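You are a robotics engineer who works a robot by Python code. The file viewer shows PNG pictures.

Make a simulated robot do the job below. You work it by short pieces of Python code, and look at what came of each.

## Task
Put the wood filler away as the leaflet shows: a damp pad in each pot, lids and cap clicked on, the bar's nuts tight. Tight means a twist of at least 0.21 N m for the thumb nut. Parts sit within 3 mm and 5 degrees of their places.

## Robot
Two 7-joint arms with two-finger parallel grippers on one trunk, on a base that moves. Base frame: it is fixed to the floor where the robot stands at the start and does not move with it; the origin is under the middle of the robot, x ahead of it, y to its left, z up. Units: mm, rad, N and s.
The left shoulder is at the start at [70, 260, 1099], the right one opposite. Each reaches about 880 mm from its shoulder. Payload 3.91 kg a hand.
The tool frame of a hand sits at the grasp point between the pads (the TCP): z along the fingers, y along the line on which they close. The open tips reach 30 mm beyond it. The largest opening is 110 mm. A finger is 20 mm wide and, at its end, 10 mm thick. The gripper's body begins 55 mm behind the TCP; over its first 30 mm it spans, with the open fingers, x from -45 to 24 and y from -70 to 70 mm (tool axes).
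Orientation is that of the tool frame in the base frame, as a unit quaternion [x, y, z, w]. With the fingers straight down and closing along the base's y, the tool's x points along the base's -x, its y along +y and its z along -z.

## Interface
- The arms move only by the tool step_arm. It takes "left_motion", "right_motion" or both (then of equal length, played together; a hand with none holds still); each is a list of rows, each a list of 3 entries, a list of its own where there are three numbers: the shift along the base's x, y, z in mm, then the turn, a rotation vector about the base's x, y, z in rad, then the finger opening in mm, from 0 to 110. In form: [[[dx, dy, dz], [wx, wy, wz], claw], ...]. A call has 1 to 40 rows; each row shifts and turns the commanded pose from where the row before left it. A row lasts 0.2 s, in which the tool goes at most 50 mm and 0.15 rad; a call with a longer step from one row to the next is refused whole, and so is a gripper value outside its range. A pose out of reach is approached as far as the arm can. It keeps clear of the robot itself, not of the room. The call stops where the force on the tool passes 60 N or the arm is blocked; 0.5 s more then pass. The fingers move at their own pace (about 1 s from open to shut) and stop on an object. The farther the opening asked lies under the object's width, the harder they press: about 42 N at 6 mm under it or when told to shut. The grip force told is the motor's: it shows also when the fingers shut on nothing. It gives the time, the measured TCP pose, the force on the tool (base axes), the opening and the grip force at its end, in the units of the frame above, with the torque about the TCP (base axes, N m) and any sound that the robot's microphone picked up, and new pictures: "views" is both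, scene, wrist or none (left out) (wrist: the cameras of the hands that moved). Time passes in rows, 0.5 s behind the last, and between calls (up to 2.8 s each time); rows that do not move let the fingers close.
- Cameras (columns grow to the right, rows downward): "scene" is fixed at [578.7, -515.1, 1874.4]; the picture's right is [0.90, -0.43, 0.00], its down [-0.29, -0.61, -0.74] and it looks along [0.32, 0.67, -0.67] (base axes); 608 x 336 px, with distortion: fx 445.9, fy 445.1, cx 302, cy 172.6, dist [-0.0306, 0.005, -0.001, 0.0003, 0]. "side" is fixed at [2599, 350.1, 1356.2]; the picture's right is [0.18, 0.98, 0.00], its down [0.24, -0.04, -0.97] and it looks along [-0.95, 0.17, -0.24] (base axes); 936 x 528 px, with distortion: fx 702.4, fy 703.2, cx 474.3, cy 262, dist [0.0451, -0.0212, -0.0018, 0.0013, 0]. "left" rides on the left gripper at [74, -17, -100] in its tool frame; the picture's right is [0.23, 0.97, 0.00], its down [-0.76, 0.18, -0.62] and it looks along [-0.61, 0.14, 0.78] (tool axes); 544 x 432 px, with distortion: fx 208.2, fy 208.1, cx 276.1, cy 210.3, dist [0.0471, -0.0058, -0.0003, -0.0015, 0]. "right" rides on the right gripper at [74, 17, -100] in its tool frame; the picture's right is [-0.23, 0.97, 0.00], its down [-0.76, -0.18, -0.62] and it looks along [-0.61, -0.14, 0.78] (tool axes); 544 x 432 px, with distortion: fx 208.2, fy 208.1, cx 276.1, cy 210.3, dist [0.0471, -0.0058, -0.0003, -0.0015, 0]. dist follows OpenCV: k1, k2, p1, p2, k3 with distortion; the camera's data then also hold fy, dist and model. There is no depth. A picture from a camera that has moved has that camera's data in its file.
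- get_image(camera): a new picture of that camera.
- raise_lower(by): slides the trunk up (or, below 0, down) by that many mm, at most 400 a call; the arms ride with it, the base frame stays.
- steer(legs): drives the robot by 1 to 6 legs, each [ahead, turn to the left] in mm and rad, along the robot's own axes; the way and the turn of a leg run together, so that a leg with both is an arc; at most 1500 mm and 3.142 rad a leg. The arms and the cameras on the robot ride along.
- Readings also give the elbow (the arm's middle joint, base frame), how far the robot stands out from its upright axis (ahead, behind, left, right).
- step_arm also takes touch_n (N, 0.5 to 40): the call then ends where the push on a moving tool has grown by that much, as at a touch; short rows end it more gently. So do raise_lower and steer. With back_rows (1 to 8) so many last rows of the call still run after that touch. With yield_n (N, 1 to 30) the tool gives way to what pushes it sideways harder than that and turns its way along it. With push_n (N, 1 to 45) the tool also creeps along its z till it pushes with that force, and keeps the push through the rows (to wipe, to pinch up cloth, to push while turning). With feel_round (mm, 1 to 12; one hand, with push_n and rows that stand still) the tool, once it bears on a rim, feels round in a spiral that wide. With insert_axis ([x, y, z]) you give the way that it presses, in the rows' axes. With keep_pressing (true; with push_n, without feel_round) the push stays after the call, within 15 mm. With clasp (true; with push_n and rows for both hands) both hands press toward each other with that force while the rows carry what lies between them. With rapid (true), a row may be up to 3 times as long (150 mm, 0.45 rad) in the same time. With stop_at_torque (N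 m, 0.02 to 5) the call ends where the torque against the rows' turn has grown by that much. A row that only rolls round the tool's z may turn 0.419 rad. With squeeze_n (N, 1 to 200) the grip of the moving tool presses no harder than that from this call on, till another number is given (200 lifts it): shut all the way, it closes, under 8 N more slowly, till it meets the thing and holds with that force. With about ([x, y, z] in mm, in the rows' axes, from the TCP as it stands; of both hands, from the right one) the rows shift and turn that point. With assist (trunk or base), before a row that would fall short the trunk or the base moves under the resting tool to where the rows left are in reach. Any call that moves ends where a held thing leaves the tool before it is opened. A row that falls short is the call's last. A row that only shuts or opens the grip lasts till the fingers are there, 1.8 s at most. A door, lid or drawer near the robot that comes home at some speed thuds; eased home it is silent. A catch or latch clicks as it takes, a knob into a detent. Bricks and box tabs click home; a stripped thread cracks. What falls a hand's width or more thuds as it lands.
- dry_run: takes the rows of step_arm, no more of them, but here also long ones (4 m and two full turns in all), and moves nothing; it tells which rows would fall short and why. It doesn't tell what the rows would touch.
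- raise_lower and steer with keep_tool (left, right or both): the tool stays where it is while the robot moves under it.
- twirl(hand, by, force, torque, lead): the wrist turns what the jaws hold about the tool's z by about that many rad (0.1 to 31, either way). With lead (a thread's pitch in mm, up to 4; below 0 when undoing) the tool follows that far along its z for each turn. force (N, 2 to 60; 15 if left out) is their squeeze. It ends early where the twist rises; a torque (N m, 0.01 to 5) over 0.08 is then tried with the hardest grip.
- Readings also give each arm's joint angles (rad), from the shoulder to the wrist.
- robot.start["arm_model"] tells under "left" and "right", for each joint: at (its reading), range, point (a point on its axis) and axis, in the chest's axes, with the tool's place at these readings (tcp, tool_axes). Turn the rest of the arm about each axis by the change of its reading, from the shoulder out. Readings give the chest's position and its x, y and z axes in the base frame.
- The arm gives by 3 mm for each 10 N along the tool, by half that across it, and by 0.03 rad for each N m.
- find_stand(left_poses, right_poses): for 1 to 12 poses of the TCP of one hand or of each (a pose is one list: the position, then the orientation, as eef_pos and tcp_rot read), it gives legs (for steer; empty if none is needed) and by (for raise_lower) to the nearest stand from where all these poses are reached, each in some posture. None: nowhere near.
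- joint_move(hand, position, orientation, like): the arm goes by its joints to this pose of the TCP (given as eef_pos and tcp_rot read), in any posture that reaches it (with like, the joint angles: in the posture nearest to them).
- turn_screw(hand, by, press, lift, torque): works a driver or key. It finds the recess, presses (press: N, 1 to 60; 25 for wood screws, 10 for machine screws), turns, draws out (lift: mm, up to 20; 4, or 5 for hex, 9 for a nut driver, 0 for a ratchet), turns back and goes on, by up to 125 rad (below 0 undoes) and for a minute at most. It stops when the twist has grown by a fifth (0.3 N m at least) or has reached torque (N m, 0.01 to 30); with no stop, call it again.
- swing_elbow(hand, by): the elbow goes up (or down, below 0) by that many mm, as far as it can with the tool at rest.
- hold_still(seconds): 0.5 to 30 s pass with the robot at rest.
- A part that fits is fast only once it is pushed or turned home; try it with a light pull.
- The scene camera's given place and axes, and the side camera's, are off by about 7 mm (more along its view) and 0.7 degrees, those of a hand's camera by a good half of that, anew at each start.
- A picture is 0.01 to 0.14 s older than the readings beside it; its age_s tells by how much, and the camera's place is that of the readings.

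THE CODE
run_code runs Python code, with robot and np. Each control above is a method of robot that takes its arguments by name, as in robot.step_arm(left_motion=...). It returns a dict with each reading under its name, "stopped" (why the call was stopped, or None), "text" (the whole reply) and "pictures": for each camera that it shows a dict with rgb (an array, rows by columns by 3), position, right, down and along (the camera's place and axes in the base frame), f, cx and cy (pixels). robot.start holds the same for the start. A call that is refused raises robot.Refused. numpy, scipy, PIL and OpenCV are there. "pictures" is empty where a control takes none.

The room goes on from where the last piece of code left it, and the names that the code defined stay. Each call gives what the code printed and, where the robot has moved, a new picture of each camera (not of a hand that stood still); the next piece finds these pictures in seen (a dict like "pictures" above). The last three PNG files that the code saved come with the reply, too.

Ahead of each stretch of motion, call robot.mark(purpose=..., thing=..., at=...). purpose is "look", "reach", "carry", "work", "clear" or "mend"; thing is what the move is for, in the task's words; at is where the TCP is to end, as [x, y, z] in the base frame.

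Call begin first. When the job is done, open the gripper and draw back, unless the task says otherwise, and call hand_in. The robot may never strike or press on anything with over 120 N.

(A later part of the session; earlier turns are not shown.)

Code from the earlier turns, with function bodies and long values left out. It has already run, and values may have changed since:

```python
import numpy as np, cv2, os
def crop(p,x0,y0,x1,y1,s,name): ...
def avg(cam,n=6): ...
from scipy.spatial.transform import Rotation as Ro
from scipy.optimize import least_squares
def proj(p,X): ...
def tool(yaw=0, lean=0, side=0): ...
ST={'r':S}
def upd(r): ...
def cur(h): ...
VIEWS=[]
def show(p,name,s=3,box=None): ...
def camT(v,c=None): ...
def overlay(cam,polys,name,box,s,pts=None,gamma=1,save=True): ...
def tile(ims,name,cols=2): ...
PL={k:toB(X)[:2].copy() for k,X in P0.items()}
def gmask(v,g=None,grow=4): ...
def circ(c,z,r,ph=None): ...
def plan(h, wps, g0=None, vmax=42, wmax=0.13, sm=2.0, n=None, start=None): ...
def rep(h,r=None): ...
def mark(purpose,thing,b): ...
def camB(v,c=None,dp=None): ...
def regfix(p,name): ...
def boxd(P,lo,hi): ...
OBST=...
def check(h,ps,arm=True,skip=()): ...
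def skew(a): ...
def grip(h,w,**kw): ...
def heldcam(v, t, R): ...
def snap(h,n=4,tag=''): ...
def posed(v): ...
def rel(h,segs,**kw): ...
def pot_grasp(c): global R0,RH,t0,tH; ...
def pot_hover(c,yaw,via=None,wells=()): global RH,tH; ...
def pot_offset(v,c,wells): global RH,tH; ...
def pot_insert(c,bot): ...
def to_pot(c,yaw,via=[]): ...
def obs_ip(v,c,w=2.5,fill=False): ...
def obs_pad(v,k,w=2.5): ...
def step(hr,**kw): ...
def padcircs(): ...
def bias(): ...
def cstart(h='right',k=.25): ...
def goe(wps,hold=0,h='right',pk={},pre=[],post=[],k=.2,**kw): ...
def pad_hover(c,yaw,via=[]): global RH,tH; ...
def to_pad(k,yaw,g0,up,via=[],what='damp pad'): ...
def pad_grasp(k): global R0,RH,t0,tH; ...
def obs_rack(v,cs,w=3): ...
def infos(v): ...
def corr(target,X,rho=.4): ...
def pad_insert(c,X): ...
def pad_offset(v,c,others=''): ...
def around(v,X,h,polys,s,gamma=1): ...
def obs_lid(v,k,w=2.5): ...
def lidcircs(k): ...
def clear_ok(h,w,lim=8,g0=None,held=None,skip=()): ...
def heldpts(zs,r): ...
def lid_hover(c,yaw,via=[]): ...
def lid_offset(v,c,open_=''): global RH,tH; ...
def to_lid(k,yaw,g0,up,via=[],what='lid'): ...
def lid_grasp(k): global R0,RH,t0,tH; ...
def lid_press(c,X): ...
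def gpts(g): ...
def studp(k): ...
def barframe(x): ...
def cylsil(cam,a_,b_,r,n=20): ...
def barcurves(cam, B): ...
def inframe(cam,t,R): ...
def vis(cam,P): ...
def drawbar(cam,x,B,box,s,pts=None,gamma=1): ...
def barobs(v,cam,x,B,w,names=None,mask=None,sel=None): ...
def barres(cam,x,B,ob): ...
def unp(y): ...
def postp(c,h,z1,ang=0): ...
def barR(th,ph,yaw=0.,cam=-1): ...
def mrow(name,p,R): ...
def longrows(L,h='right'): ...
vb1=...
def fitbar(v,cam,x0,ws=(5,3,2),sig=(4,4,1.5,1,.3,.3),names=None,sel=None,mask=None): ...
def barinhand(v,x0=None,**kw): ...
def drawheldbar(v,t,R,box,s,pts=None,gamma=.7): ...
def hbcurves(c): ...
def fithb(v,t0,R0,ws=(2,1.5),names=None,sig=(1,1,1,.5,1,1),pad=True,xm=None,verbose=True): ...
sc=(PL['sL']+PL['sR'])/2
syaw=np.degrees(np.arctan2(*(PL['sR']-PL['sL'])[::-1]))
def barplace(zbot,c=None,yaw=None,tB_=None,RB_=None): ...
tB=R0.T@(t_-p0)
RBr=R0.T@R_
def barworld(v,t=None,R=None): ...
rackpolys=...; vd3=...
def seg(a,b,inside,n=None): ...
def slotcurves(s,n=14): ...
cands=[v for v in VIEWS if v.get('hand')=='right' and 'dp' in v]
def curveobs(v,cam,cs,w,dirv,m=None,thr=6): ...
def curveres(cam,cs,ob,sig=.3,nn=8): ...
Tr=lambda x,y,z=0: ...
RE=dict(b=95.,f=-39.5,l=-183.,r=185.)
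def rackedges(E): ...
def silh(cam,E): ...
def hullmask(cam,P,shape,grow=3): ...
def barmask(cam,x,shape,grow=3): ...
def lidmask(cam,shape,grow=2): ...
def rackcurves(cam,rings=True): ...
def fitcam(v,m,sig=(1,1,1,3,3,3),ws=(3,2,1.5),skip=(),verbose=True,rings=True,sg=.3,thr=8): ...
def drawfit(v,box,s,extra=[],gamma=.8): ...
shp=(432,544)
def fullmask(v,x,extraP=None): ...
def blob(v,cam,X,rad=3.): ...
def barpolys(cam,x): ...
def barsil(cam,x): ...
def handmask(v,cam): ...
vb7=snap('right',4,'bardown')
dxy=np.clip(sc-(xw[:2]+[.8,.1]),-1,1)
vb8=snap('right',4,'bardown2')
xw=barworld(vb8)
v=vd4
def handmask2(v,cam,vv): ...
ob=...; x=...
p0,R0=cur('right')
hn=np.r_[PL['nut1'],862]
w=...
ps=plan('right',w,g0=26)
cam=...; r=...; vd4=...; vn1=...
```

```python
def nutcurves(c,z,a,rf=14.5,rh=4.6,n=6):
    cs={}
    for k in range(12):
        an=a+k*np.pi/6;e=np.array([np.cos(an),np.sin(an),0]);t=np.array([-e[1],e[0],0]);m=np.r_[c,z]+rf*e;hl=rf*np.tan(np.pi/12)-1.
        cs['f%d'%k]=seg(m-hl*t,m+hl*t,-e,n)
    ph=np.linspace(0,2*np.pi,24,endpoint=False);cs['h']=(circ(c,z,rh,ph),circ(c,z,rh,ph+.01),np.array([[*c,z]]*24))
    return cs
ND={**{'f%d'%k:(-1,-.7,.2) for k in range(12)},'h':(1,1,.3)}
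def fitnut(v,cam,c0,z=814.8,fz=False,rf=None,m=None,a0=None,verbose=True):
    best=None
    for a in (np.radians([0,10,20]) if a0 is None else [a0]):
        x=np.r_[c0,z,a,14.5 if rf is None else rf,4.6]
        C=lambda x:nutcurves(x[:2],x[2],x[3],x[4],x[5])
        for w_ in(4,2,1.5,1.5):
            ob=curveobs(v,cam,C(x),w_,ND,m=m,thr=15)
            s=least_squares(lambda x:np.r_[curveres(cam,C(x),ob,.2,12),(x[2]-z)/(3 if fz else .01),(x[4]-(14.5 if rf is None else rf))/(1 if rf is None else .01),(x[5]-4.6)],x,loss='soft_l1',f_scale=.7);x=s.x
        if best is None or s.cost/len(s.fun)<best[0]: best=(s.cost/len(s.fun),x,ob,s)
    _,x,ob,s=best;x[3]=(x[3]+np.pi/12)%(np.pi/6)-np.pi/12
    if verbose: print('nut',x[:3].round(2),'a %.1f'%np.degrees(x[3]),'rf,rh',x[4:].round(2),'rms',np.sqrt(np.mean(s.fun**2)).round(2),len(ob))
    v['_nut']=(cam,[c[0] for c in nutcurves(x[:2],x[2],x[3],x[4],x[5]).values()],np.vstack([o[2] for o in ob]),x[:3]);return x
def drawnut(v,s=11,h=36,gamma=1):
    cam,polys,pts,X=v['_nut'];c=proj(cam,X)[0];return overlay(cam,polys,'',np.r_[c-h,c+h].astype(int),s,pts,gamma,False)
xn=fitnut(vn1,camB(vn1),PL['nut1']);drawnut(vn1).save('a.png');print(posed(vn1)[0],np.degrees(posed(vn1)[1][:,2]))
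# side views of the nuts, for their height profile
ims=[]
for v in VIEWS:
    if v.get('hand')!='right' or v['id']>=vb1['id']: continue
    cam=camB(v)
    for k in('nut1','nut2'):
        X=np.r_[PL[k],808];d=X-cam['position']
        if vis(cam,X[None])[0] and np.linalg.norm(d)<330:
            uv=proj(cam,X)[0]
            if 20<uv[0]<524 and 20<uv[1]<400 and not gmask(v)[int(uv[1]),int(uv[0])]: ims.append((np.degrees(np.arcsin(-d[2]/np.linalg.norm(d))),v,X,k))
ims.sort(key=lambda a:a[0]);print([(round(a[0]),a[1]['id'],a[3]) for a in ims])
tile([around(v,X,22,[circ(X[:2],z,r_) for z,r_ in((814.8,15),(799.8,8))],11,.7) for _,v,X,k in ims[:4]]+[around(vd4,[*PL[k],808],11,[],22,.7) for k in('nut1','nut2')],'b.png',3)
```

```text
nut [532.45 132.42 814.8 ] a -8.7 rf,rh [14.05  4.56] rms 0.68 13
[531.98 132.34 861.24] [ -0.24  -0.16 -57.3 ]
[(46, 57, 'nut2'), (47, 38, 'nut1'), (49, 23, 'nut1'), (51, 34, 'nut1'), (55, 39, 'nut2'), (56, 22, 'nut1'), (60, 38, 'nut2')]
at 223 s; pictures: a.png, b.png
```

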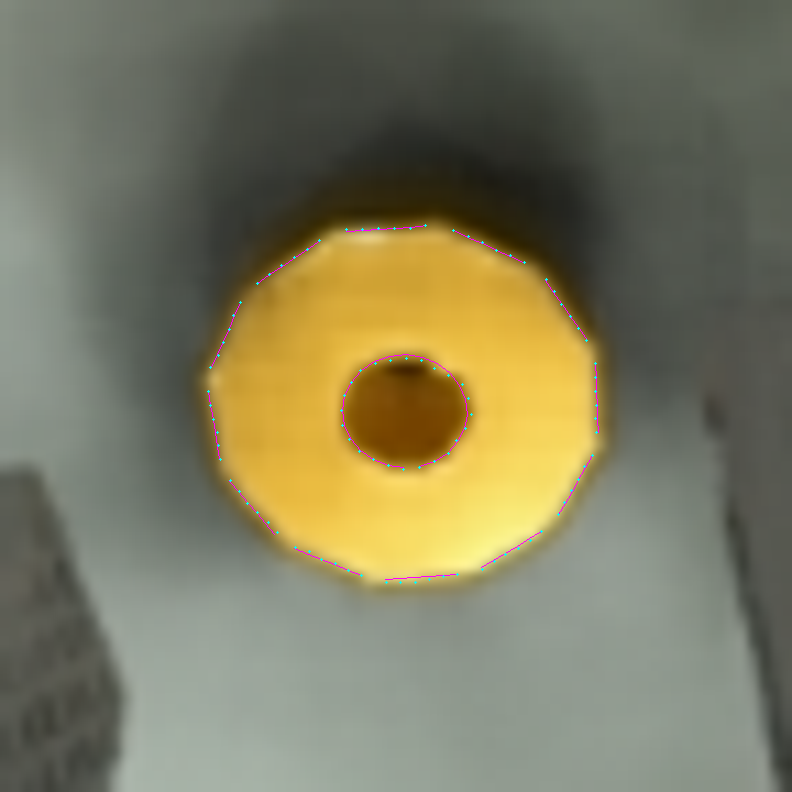

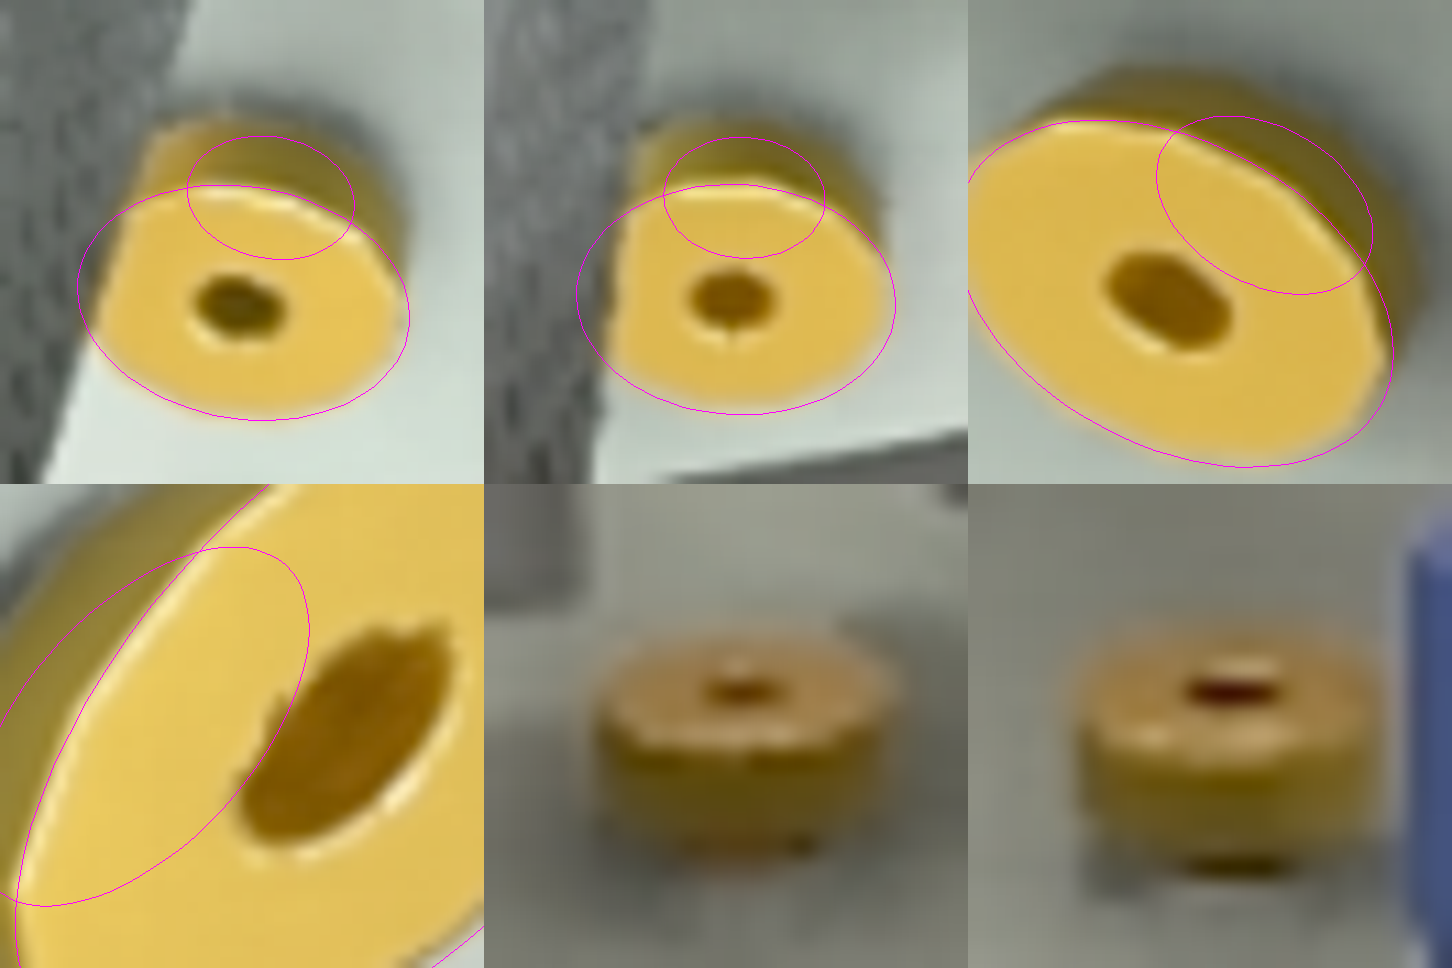

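```python
def torel(v,p,R):
    p0,R0=posed(v);return np.array(p,float)-p0,Ro.from_matrix(R@R0.T).as_rotvec()
Rn=tool(270+np.degrees(xn[3]));d,rv=torel(vn1,[xn[0],xn[1],833.6],Rn);print(d,np.degrees(rv))
mark('reach','thumb nut',[xn[0],xn[1],833.6])
r=rel('right',[(d*[1,1,.65],3,40,rv),(d*[0,0,.35],3,38)]);print(r['stopped']);rep('right')
vn2=snap('right',6,'nut1at');xn2=fitnut(vn2,camB(vn2),xn[:2],a0=xn[3],rf=xn[4]);p0,R0=posed(vn2);print('nut in tool',R0.T@(xn2[:3]-p0))
xn2=fitnut(vn2,camB(vn2),xn[:2],a0=xn[3],rf=xn[4],fz=True);print('nut in tool',R0.T@(xn2[:3]-p0))
drawnut(vn2,10,44).save('a.png')
```

```text
[  0.48   0.08 -27.64] [ 0.15 -0.25 -8.71]
right t 224.4 p [532.08 133.2  833.3 ] yaw -98.83 z [ 0.22 -0.06] F [ 0.09 -0.04 -0.2 ] M [ 0.   -0.02 -0.02] w 37.7 gf 0.1
   meas-cmd [-2.07 -0.58 -3.45]
None
right t 224.4 p [532.08 133.2  833.3 ] yaw -98.83 z [ 0.22 -0.06] F [ 0.09 -0.04 -0.2 ] M [ 0.   -0.02 -0.02] w 37.7 gf 0.1
nut [531.88 132.27 814.8 ] a -8.9 rf,rh [14.06  4.62] rms 0.76 11
nut in tool [-0.43 -0.25 19.32]
nut [531.56 132.38 815.37] a -8.7 rf,rh [14.05  4.6 ] rms 0.75 11
nut in tool [-0.1  -0.19 18.75]
at 224 s; pictures: scene, right, side, a.png
```

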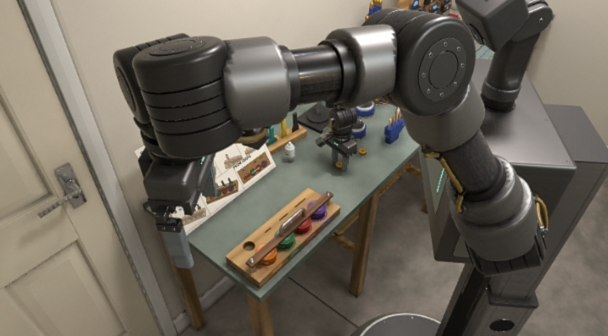

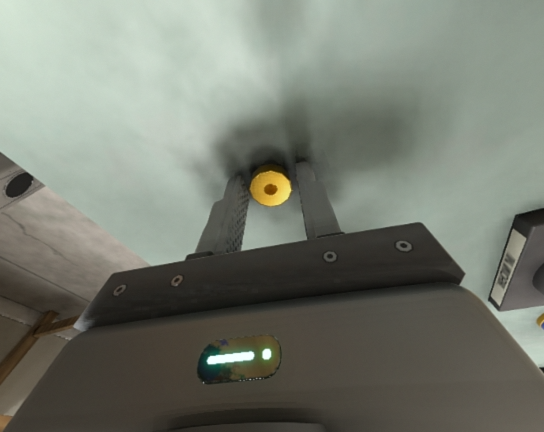

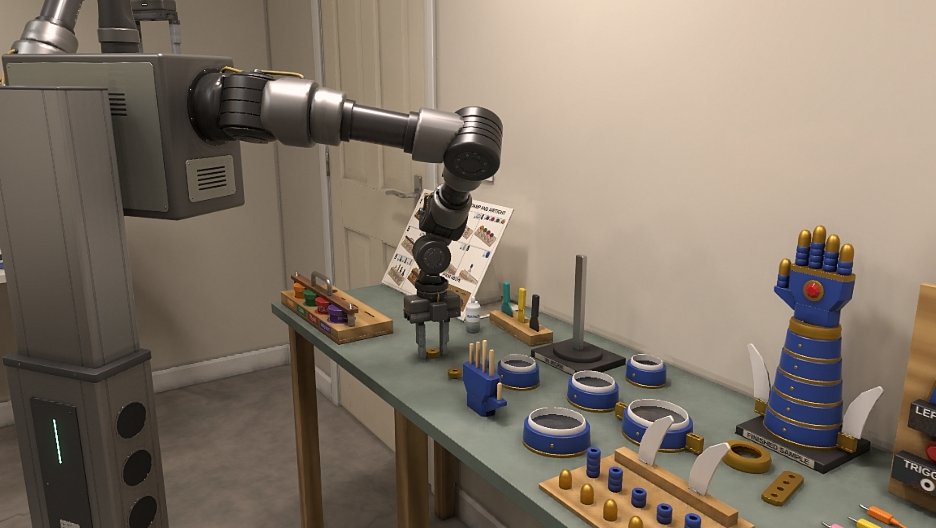

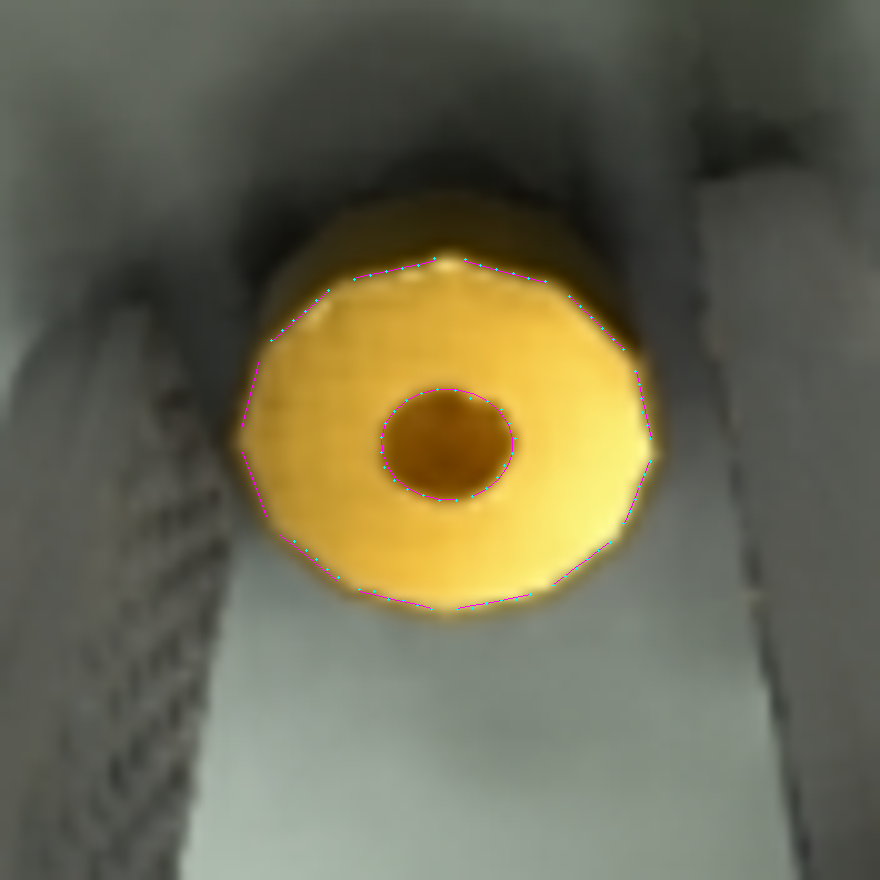

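```python
r=grip('right',0,squeeze_n=20);rep('right')
vn3=snap('right',6,'nut1grip')
def nutinhand(v,t0,a0=0.,fz=False):
    # object frame: tool frame flipped so z is up
    F=np.diag([1.,-1,-1]);c=heldcam(v,np.zeros(3),F);m=gmask(v,grow=1)
    x=fitnut(v,c,(F@t0)[:2],z=(F@t0)[2],fz=fz,rf=14.05,m=m,a0=a0,verbose=False);t=F@x[:3];print('nut top in tool',t.round(2),'a %.1f'%np.degrees(x[3]));return t
tN=nutinhand(vn3,np.array([0,0,19.]));nutinhand(vn3,np.array([0,0,19.]),fz=True)
def nutpts(t): return np.vstack([circ(t[:2],t[2]+z,r_,np.arange(12)*np.pi/6) for z,r_ in((0,14.6),(10.5,14.6),(15,8),(15,0))])
Rs=tool(270);hs=np.r_[PL['sR'],884.3+6+15]-Rs@tN;print(hs)
p0=cur('right')[0]
w=[(p0+[-8,-4,45],None,0,25),([400,66,940],Rs,0),(hs+[6,3,12],Rs,0),(hs,Rs,0,10)]
if 24<ST['r']['right_grip_width']<30 and clear_ok('right',w,lim=4,held=nutpts(tN),skip=('table',)):
    mark('carry','thumb nut',hs);r=goe(w,hold=2);print(r['stopped']);rep('right');print(r['right_joint angles'])
    vn4=snap('right',8,'nut1stud');show(vn4,'a.png',2);tN4=nutinhand(vn4,tN)
    drawnut(vn4,10,44).save('b.png')
```

```text
right t 225.6 p [532.53 133.   833.2 ] yaw -98.83 z [ 0.22 -0.06] F [ 0.51 -0.34  0.9 ] M [-0.04  0.02  0.03] w 28.3 gf 20.5
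   meas-cmd [-1.61 -0.78 -3.55]
right t 225.6 p [532.53 133.   833.2 ] yaw -98.83 z [ 0.22 -0.06] F [ 0.51 -0.34  0.9 ] M [-0.04  0.02  0.03] w 28.3 gf 20.5
nut top in tool [-0.27  0.   19.  ] a 1.4
nut top in tool [-0.09  0.05 18.69] a 1.5
[337.98  35.66 924.3 ]
clear {'studs': (4, 11), 'pots': (33, 11), 'bar': (16, 11)}
right t 228.3 p [337.77  33.84 922.8 ] yaw -90.10 z [-0.06  0.25] F [-0.61  0.6  -0.4 ] M [-0.03  0.   -0.03] w 28.3 gf 20.2
   meas-cmd [-1.38 -2.59 -4.12]
None
right t 228.3 p [337.77  33.84 922.8 ] yaw -90.10 z [-0.06  0.25] F [-0.61  0.6  -0.4 ] M [-0.03  0.   -0.03] w 28.3 gf 20.2
[1.491, 0.66, -2.044, 2.264, -1.196, -0.38, -0.983]
nut top in tool [-0.33  0.01 19.  ] a -0.7
at 228 s; pictures: scene, right, side, a.png, b.png
```

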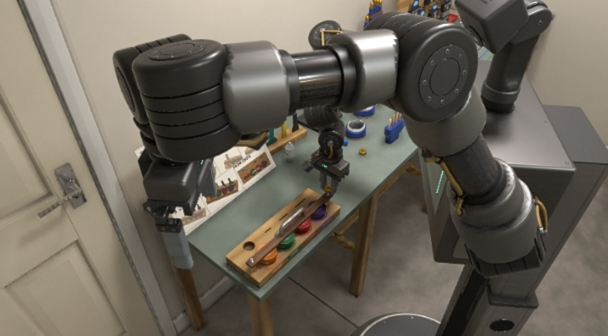

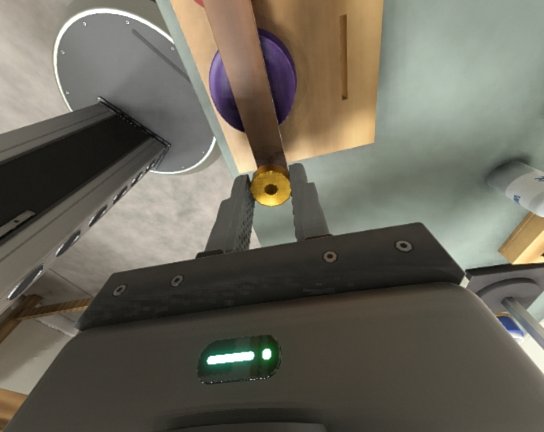

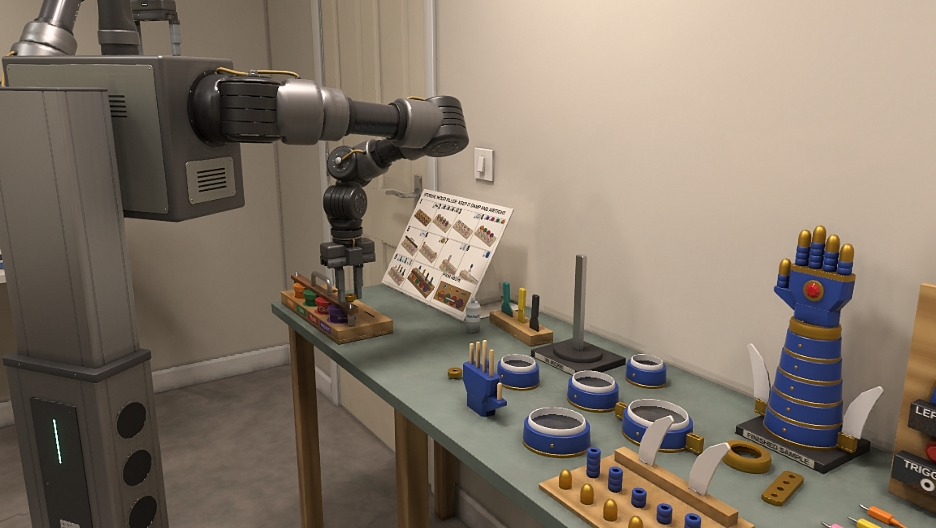

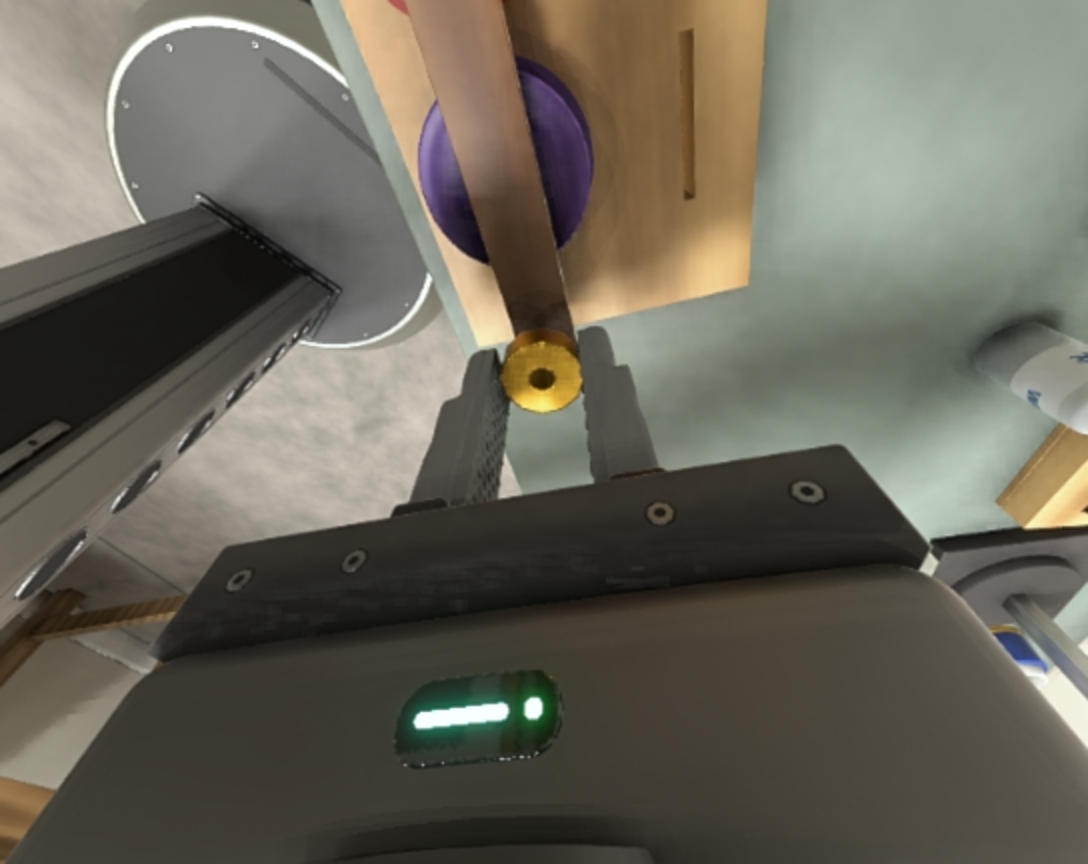

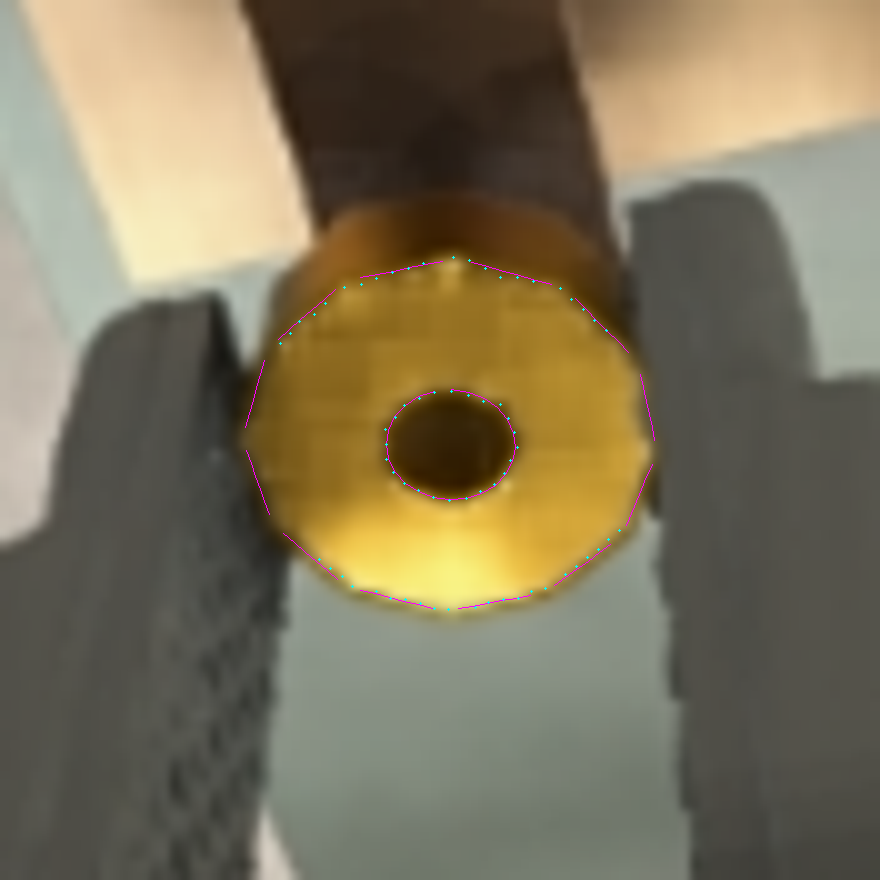

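```python
acc={'l':[],'r':[]}
for v in cands:
    cam=camB(v)
    if np.linalg.norm(cam['position'][:2]-[170,40])>330 or cam['position'][2]>1130: continue
    for k in silh(cam,RE):
        if k not in('el','er'): continue
        E=dict(RE);kk=k[1];ob=None
        for w_ in(6,2.5,1.5):
            cs={k:rackedges(E)[k]};P=cs[k][0];near=np.linalg.norm(P-cam['position'],axis=1)<340
            ob=curveobs(v,cam,cs,w_,(-1,.1,.8),m=gmask(v)|v.get('xm',0)|lidmask(cam,shp),thr=8)
            ob=[(a,I[near[I]],uv[near[I]],n[near[I]]) for a,I,uv,n in ob if near[I].sum()>6]
            if not ob: break
            s=least_squares(lambda x:curveres(cam,rackedges({**E,kk:x[0]}),ob,nn=1e9),[E[kk]],loss='cauchy');E[kk]=s.x[0]
        if ob and np.median(np.abs(s.fun))<.8: acc[kk].append((v['id'],round(float(E[kk]),2),len(ob[0][1])))
print(acc)
XB=np.r_[sc,873,syaw,0,0]
def heldmask(v,P,grow=3): return hullmask(camT(v),P,shp,grow)
cam=camB(vn4);m=gmask(vn4,grow=2)|barmask(cam,XB,shp)|lidmask(cam,shp)|heldmask(vn4,nutpts(tN))
fitcam(vn4,m,rings=False);p0,R0=posed(vn4);Xn=p0+R0@(tN4+[0,0,15]);print('nut bottom',Xn,'stud',PL['sR'],'tilt',np.degrees(R0[:2,2]))
cam=camB(vn4)
# bar's edges and the rack's right edge as a check
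cs={k:c for k,c in barsil(cam,XB).items() if k in('fR','bR')};ob=curveobs(vn4,cam,cs,2.5,None,m=gmask(vn4,grow=2)|heldmask(vn4,nutpts(tN)),thr=10)
s=least_squares(lambda x:curveres(cam,barsil(cam,XB+[0,x[0],x[1],0,0,0]),ob),[0,0],loss='soft_l1');print('bar dv,dz',s.x)
cs={'er':rackedges(RE)['er']};ob=curveobs(vn4,cam,cs,4,(-1,.1,.8),m=m);s=least_squares(lambda x:curveres(cam,rackedges({**RE,'r':x[0]}),ob),[185.],loss='soft_l1');print('er',s.x)
drawfit(vn4,(160,0,400,220),4.5,barpolys(cam,XB)+[rackedges(RE)['er'][0]]+rackpolys()[:4]).save('a.png')
```

```text
{'l': [(19, -184.62, 30), (54, -184.39, 9)], 'r': []}
dp [ 0.39  0.46  0.09  1.46 -0.14  0.12] +- [0.28 0.39 0.24 3.39 2.6  1.6 ] [('eb', 30), ('ef', 34), ('s3f', 13), ('s3b', 14), ('s3l', 3), ('s3r', 3)] rms 0.55
nut bottom [337.79  35.3  889.44] stud [338.25  35.67] tilt [-0.12  0.33]
bar dv,dz [ 0.41 -1.39]
er [184.71]
at 228 s; pictures: a.png
```

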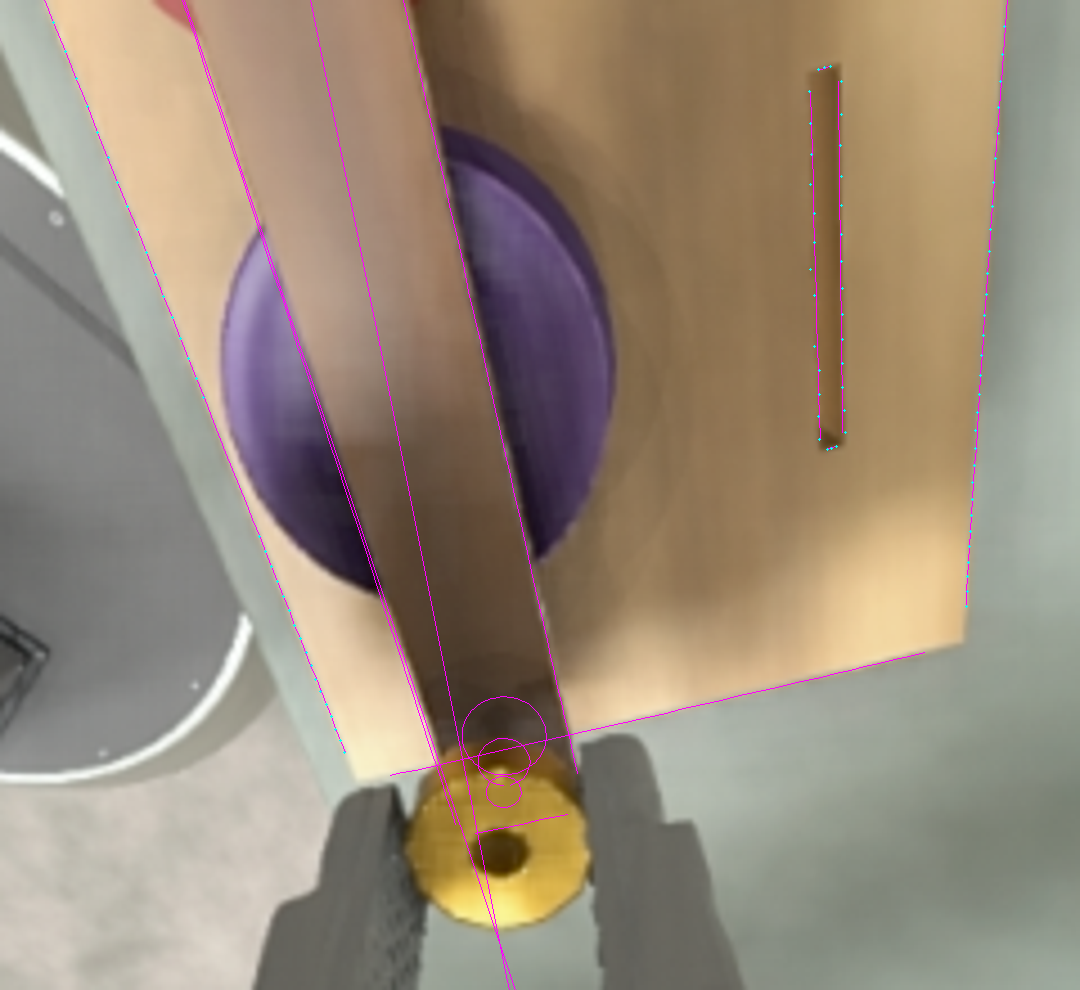

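```python
RE['l']=-184.6;RE['r']=184.6
_rc0=rackcurves
def rackcurves(cam,rings=True):
    cs,dv=_rc0(cam,rings)
    for k,c in rackedges(RE).items():
        if k in('el','er') and k in silh(cam,RE): cs[k]=c;dv[k]=(-1,.1,.8)
    return cs,dv
def standview(v,held=None,**kw):
    cam=camB(v);m=gmask(v,grow=2)|barmask(cam,XB,shp)|lidmask(cam,shp)
    if held is not None: m|=heldmask(v,held)
    for k in('sL','sR'): m|=hullmask(cam,np.vstack([circ(PL[k],z,r_) for z,r_ in((832,8),(873,15),(900,15))]),shp,2)
    if 'xm' in v: m|=v['xm']
    fitcam(v,m,**kw);return posed(v)
p0,R0=standview(vn4,nutpts(tN),rings=False);print(p0+R0@(tN4+[0,0,15]))
pt=np.r_[PL['sR'],887+15]-Rs@tN4;d,rv=torel(vn4,pt,Rs);print(d,np.degrees(rv))
mark('carry','thumb nut',pt+[0,0,-5])
r=rel('right',[(d,2,0,rv),([0,0,-14],14)],touch_n=3);print(r['stopped']);rep('right')
vn5=snap('right',8,'nut1on');p0,R0=standview(vn5,nutpts(tN),rings=False);tN5=nutinhand(vn5,tN);print('nut bottom',p0+R0@(tN5+[0,0,15]),np.degrees(R0[:2,2]))
vd4=regfix(avg('side',8),'side');crop(vd4,325,275,375,330,16,'b.png')
```

```text
dp [ 0.41  0.5   0.04  1.1   0.43 -0.03] +- [0.27 0.34 0.21 3.01 2.42 1.57] [('eb', 30), ('ef', 33), ('s3f', 13), ('s3b', 14), ('s3l', 3), ('s3r', 3), ('er', 20)] rms 0.52
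[337.79  35.32 889.38]
[ 0.37  0.53 -2.38] [-0.31 -0.15  0.13]
right t 231.2 p [337.32  36.78 912.5 ] yaw -90.35 z [ 0.29 -0.3 ] F [ 0.03 -0.67 -2.9 ] M [ 0.03  0.04 -0.02] w 27.3 gf 18.8
  >> stopped in row 12 (right hand): the force on the tool changed by as much as was asked; the commanded pose now lies on the row's line, as far along as the tool got ["stopped in row 12 (right hand): the force on the tool changed by as much as was asked; the commanded pose now lies on the row's line, as far along as the tool got"]
   meas-cmd [-2.19 -0.18 -2.88]
stopped in row 12 (right hand): the force on the tool changed by as much as was asked; the commanded pose now lies on the row's line, as far along as the tool got
right t 231.2 p [337.32  36.78 912.5 ] yaw -90.35 z [ 0.29 -0.3 ] F [ 0.03 -0.67 -2.9 ] M [ 0.03  0.04 -0.02] w 27.3 gf 18.8
dp [-0.34 -0.22  0.51  1.67  0.33  1.9 ] +- [0.25 0.32 0.2  3.08 2.3  1.53] [('eb', 29), ('ef', 30), ('s3f', 14), ('s3b', 14), ('s3l', 3), ('s3r', 3), ('er', 20)] rms 0.27
nut top in tool [ 0.17  0.1  19.  ] a 4.3
nut bottom [337.74  35.91 879.12] [ 0.23 -0.15]
at 231 s; pictures: scene, right, side, b.png
```

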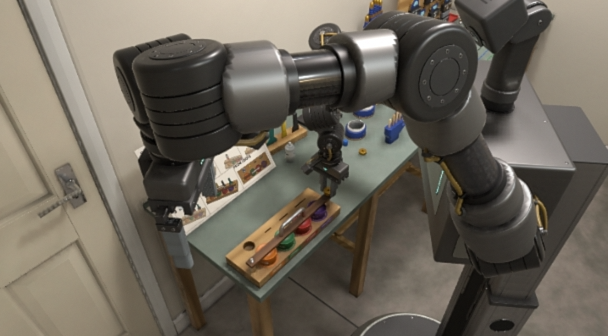

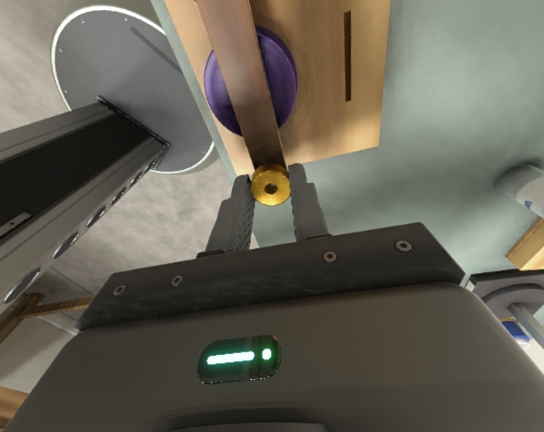

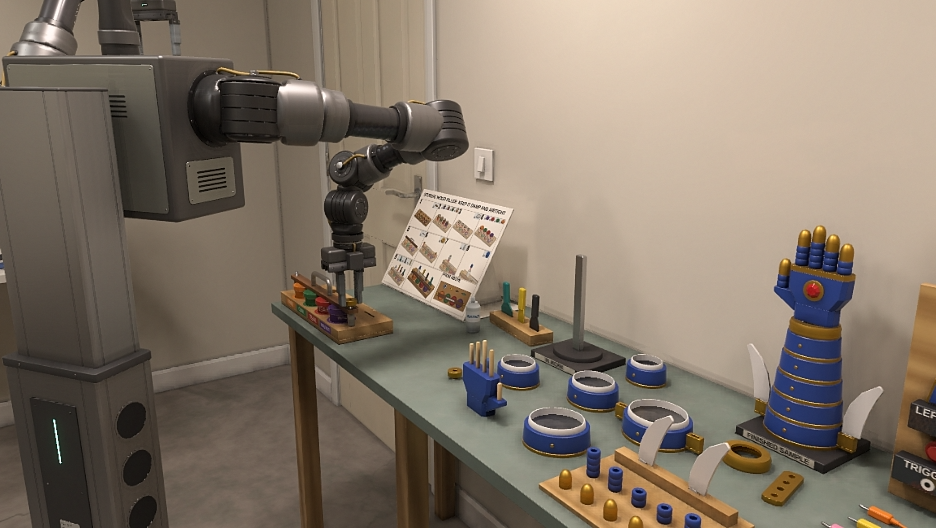

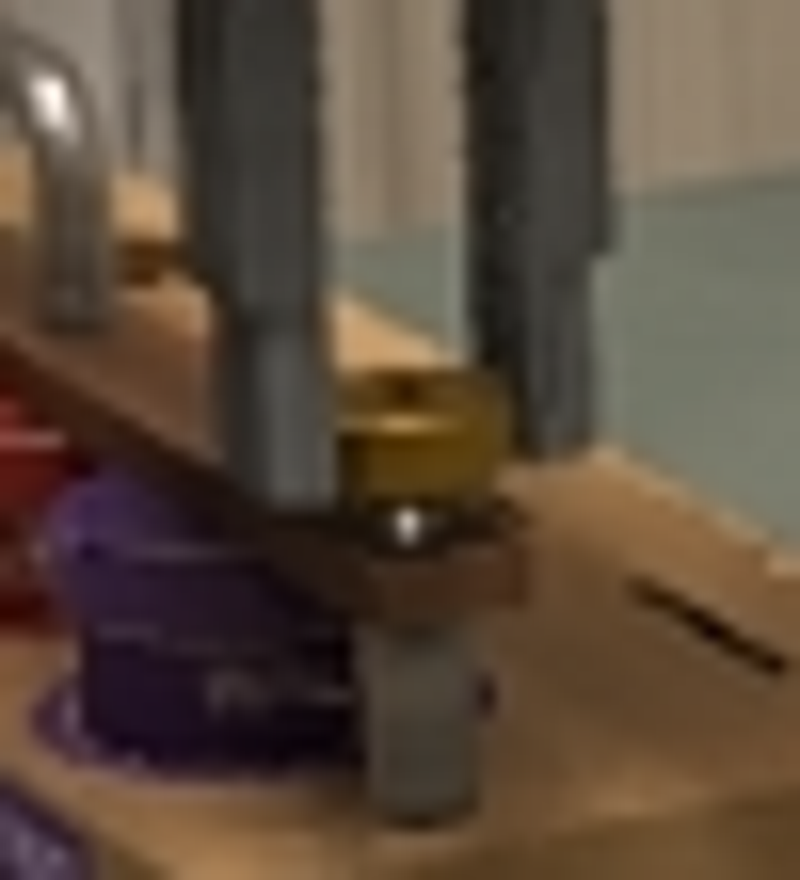

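```python
p0=cur('right')[0];mark('work','thumb nut',p0+[0,0,-6])
r=upd(robot.twirl(hand='right',by=31,force=15,torque=0.3,lead=1.25));print(r['text']);rep('right')
vn6=snap('right',8,'nut1twirl');show(vn6,'a.png',2)
vd4=regfix(avg('side',8),'side');crop(vd4,325,275,375,330,16,'b.png')
```

```text
t: 292.0
left_eef_pos: [618.6, -120.1, 1454.6]
left_tcp_rot: [0.963, -0.269, 0.0, -0.001]
left_wrist_force: [-0.3, -0.2, -0.7]
left_mean force: [0.06, -0.08, 0.11]
left_moment: [-0.02, 0.01, -0.02]
left_grip_width: 110.2
left_finger_force: 0.0
left_joint angles: [2.658, 0.077, 2.532, 1.15, 1.466, 1.356, -2.258]
left_elbow: [861.7, -189.1, 1636.1]
right_eef_pos: [1074.6, 336.0, 910.0]
right_tcp_rot: [0.999, -0.054, -0.004, 0.004]
right_wrist_force: [0.0, 0.6, 2.1]
right_mean force: [0.06, -0.11, 0.17]
right_moment: [0.02, 0.0, -0.01]
right_grip_width: 43.1
right_finger_force: 0.0
right_joint angles: [1.203, 0.728, -1.66, 2.225, -1.461, -0.424, 2.62]
right_elbow: [1200.6, 537.2, 1199.9]
trunk travel left (down, up): [-825.0, 115.0]
robot x, y, heading: [1250.4, -67.7, 2.595]
stands out: [567.0, 284.0, 488.0, 557.0]
chest position: [1248.9, -67.5, 1315.5]
chest axes: [[-0.8556, 0.5176, -0.0002], [-0.5176, -0.8556, 0.0001], [-0.0001, 0.0001, 1.0]]
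fingers rolled: 19.373
strokes: 7
right t 292.0 p [339.19  35.07 910.  ] yaw 59.81 z [-0.62 -0.2 ] F [0.24 0.55 2.1 ] M [ 0.02 -0.01 -0.01] w 43.1 gf 0.0
at 292 s; pictures: scene, right, side, a.png, b.png
```

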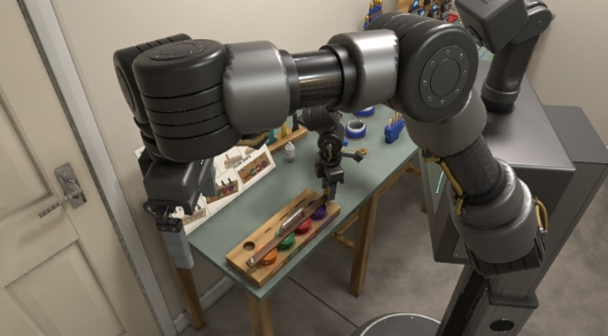

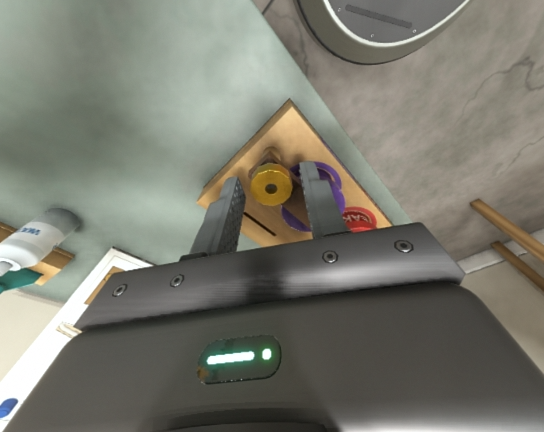

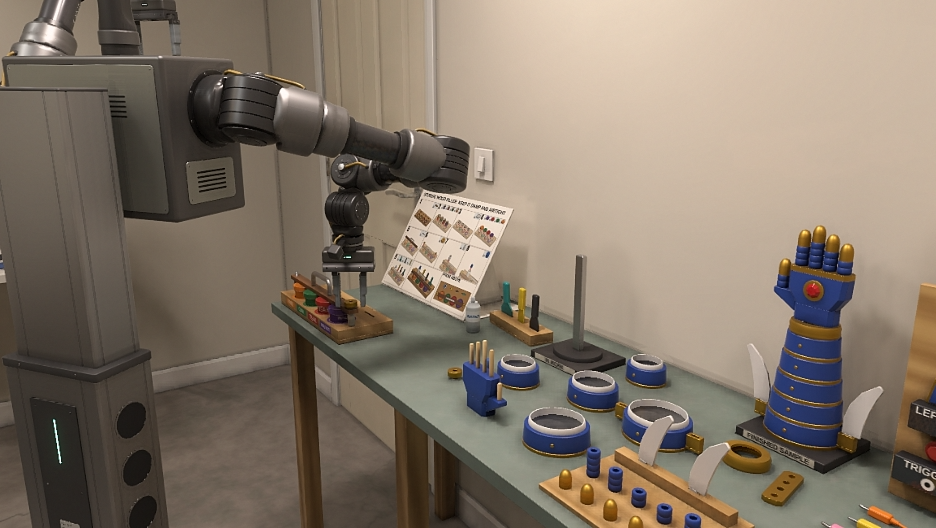

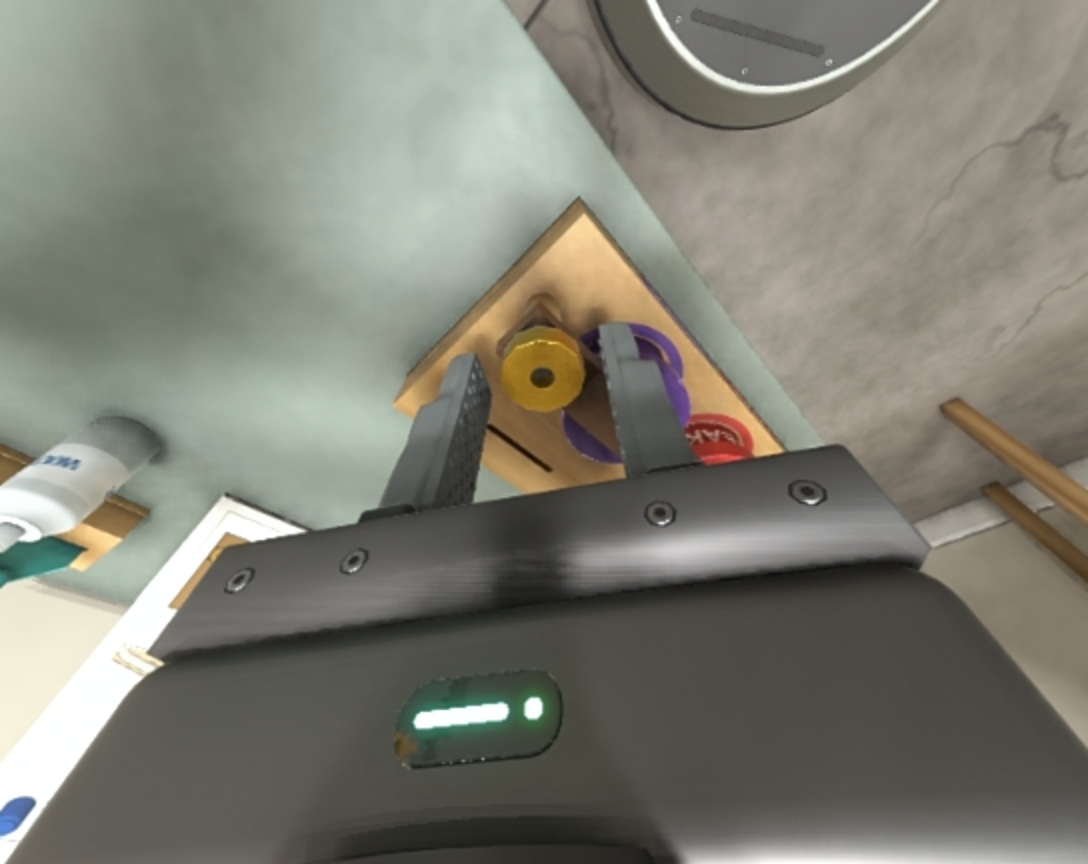

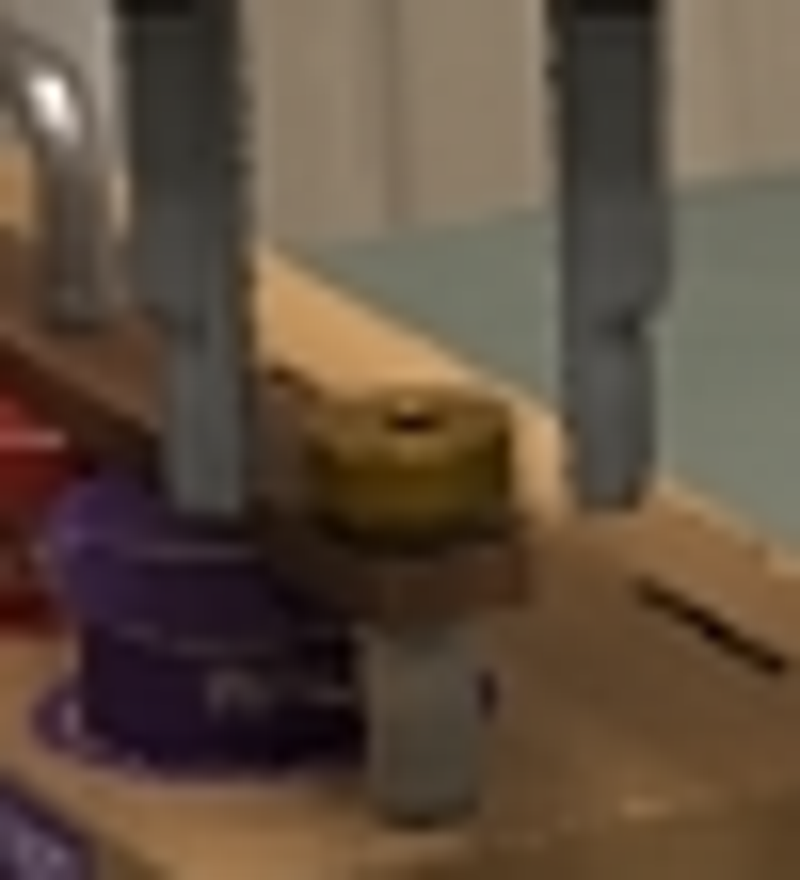

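```python
def nutheight(v,stud,z0):
    p0,R0=standview(v,None,rings=True);cam=camB(v);m=gmask(v,grow=1)
    x=fitnut(v,cam,PL[stud],z=z0,fz=True,rf=14.05,m=m,verbose=False)
    # with the axis known
    a=x[3];z=x[2]
    for w_ in(2,1.5):
        ob=curveobs(v,cam,nutcurves(PL[stud],z,a,14.05),w_,{'h':(1,1,.3),**{'f%d'%k:None for k in range(12)}},m=m,thr=12)
        s=least_squares(lambda y:curveres(cam,nutcurves(PL[stud]+y[2:4],y[0],y[1],14.05),ob,.2,12).tolist()+list(y[2:4]/.15),[z,a,0,0],loss='soft_l1');z,a=s.x[:2]
    print('free',x[:3].round(2),'on axis z %.2f a %.1f'%(z,np.degrees(a)),'TCP',p0.round(2),'tilt',np.degrees(R0[:2,2]).round(2),'axis at nut',(p0+R0[:,2]*24)[:2].round(2));return z,a
nutheight(vn6,'sR',890.5);nutheight(vn5,'sR',894);print(r.keys());print(r['stopped'])
tile([drawnut(vn6,8,44),drawnut(vn5,8,44)],'a.png',2)
```

```text
dp [ 0.02  0.21 -0.48  0.45 -0.57 -0.3 ] +- [0.36 0.26 0.37 2.48 2.66 1.76] [('eb', 8), ('s3f', 13), ('s3b', 12), ('s3l', 3), ('wR', 17), ('wP', 14)] rms 0.26
free [340.52  33.55 894.48] on axis z 890.75 a 6.1 TCP [338.83  35.83 909.22] tilt [-0.53 -0.12] axis at nut [338.61  35.79]
dp [-0.3  -0.26  0.48  2.19  0.47  2.2 ] +- [0.21 0.32 0.19 3.12 2.3  1.2 ] [('eb', 29), ('ef', 32), ('s3f', 14), ('s3b', 14), ('s3l', 3), ('s3r', 3), ('wP', 13), ('er', 20)] rms 0.27
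free [338.51  35.69 892.84] on axis z 892.67 a 3.6 TCP [337.82  35.85 913.1 ] tilt [ 0.22 -0.12] axis at nut [337.91  35.8 ]
dict_keys(['stopped', 'text', 't', 'left_eef_pos', 'left_tcp_rot', 'left_wrist_force', 'left_mean force', 'left_moment', 'left_grip_width', 'left_finger_force', 'left_joint angles', 'left_elbow', 'right_eef_pos', 'right_tcp_rot', 'right_wrist_force', 'right_mean force', 'right_moment', 'right_grip_width', 'right_finger_force', 'right_joint angles', 'right_elbow', 'trunk travel left (down, up)', 'robot x, y, heading', 'stands out', 'chest position', 'chest axes', 'fingers rolled', 'strokes', 'pictures'])
None
at 292 s; pictures: a.png
```

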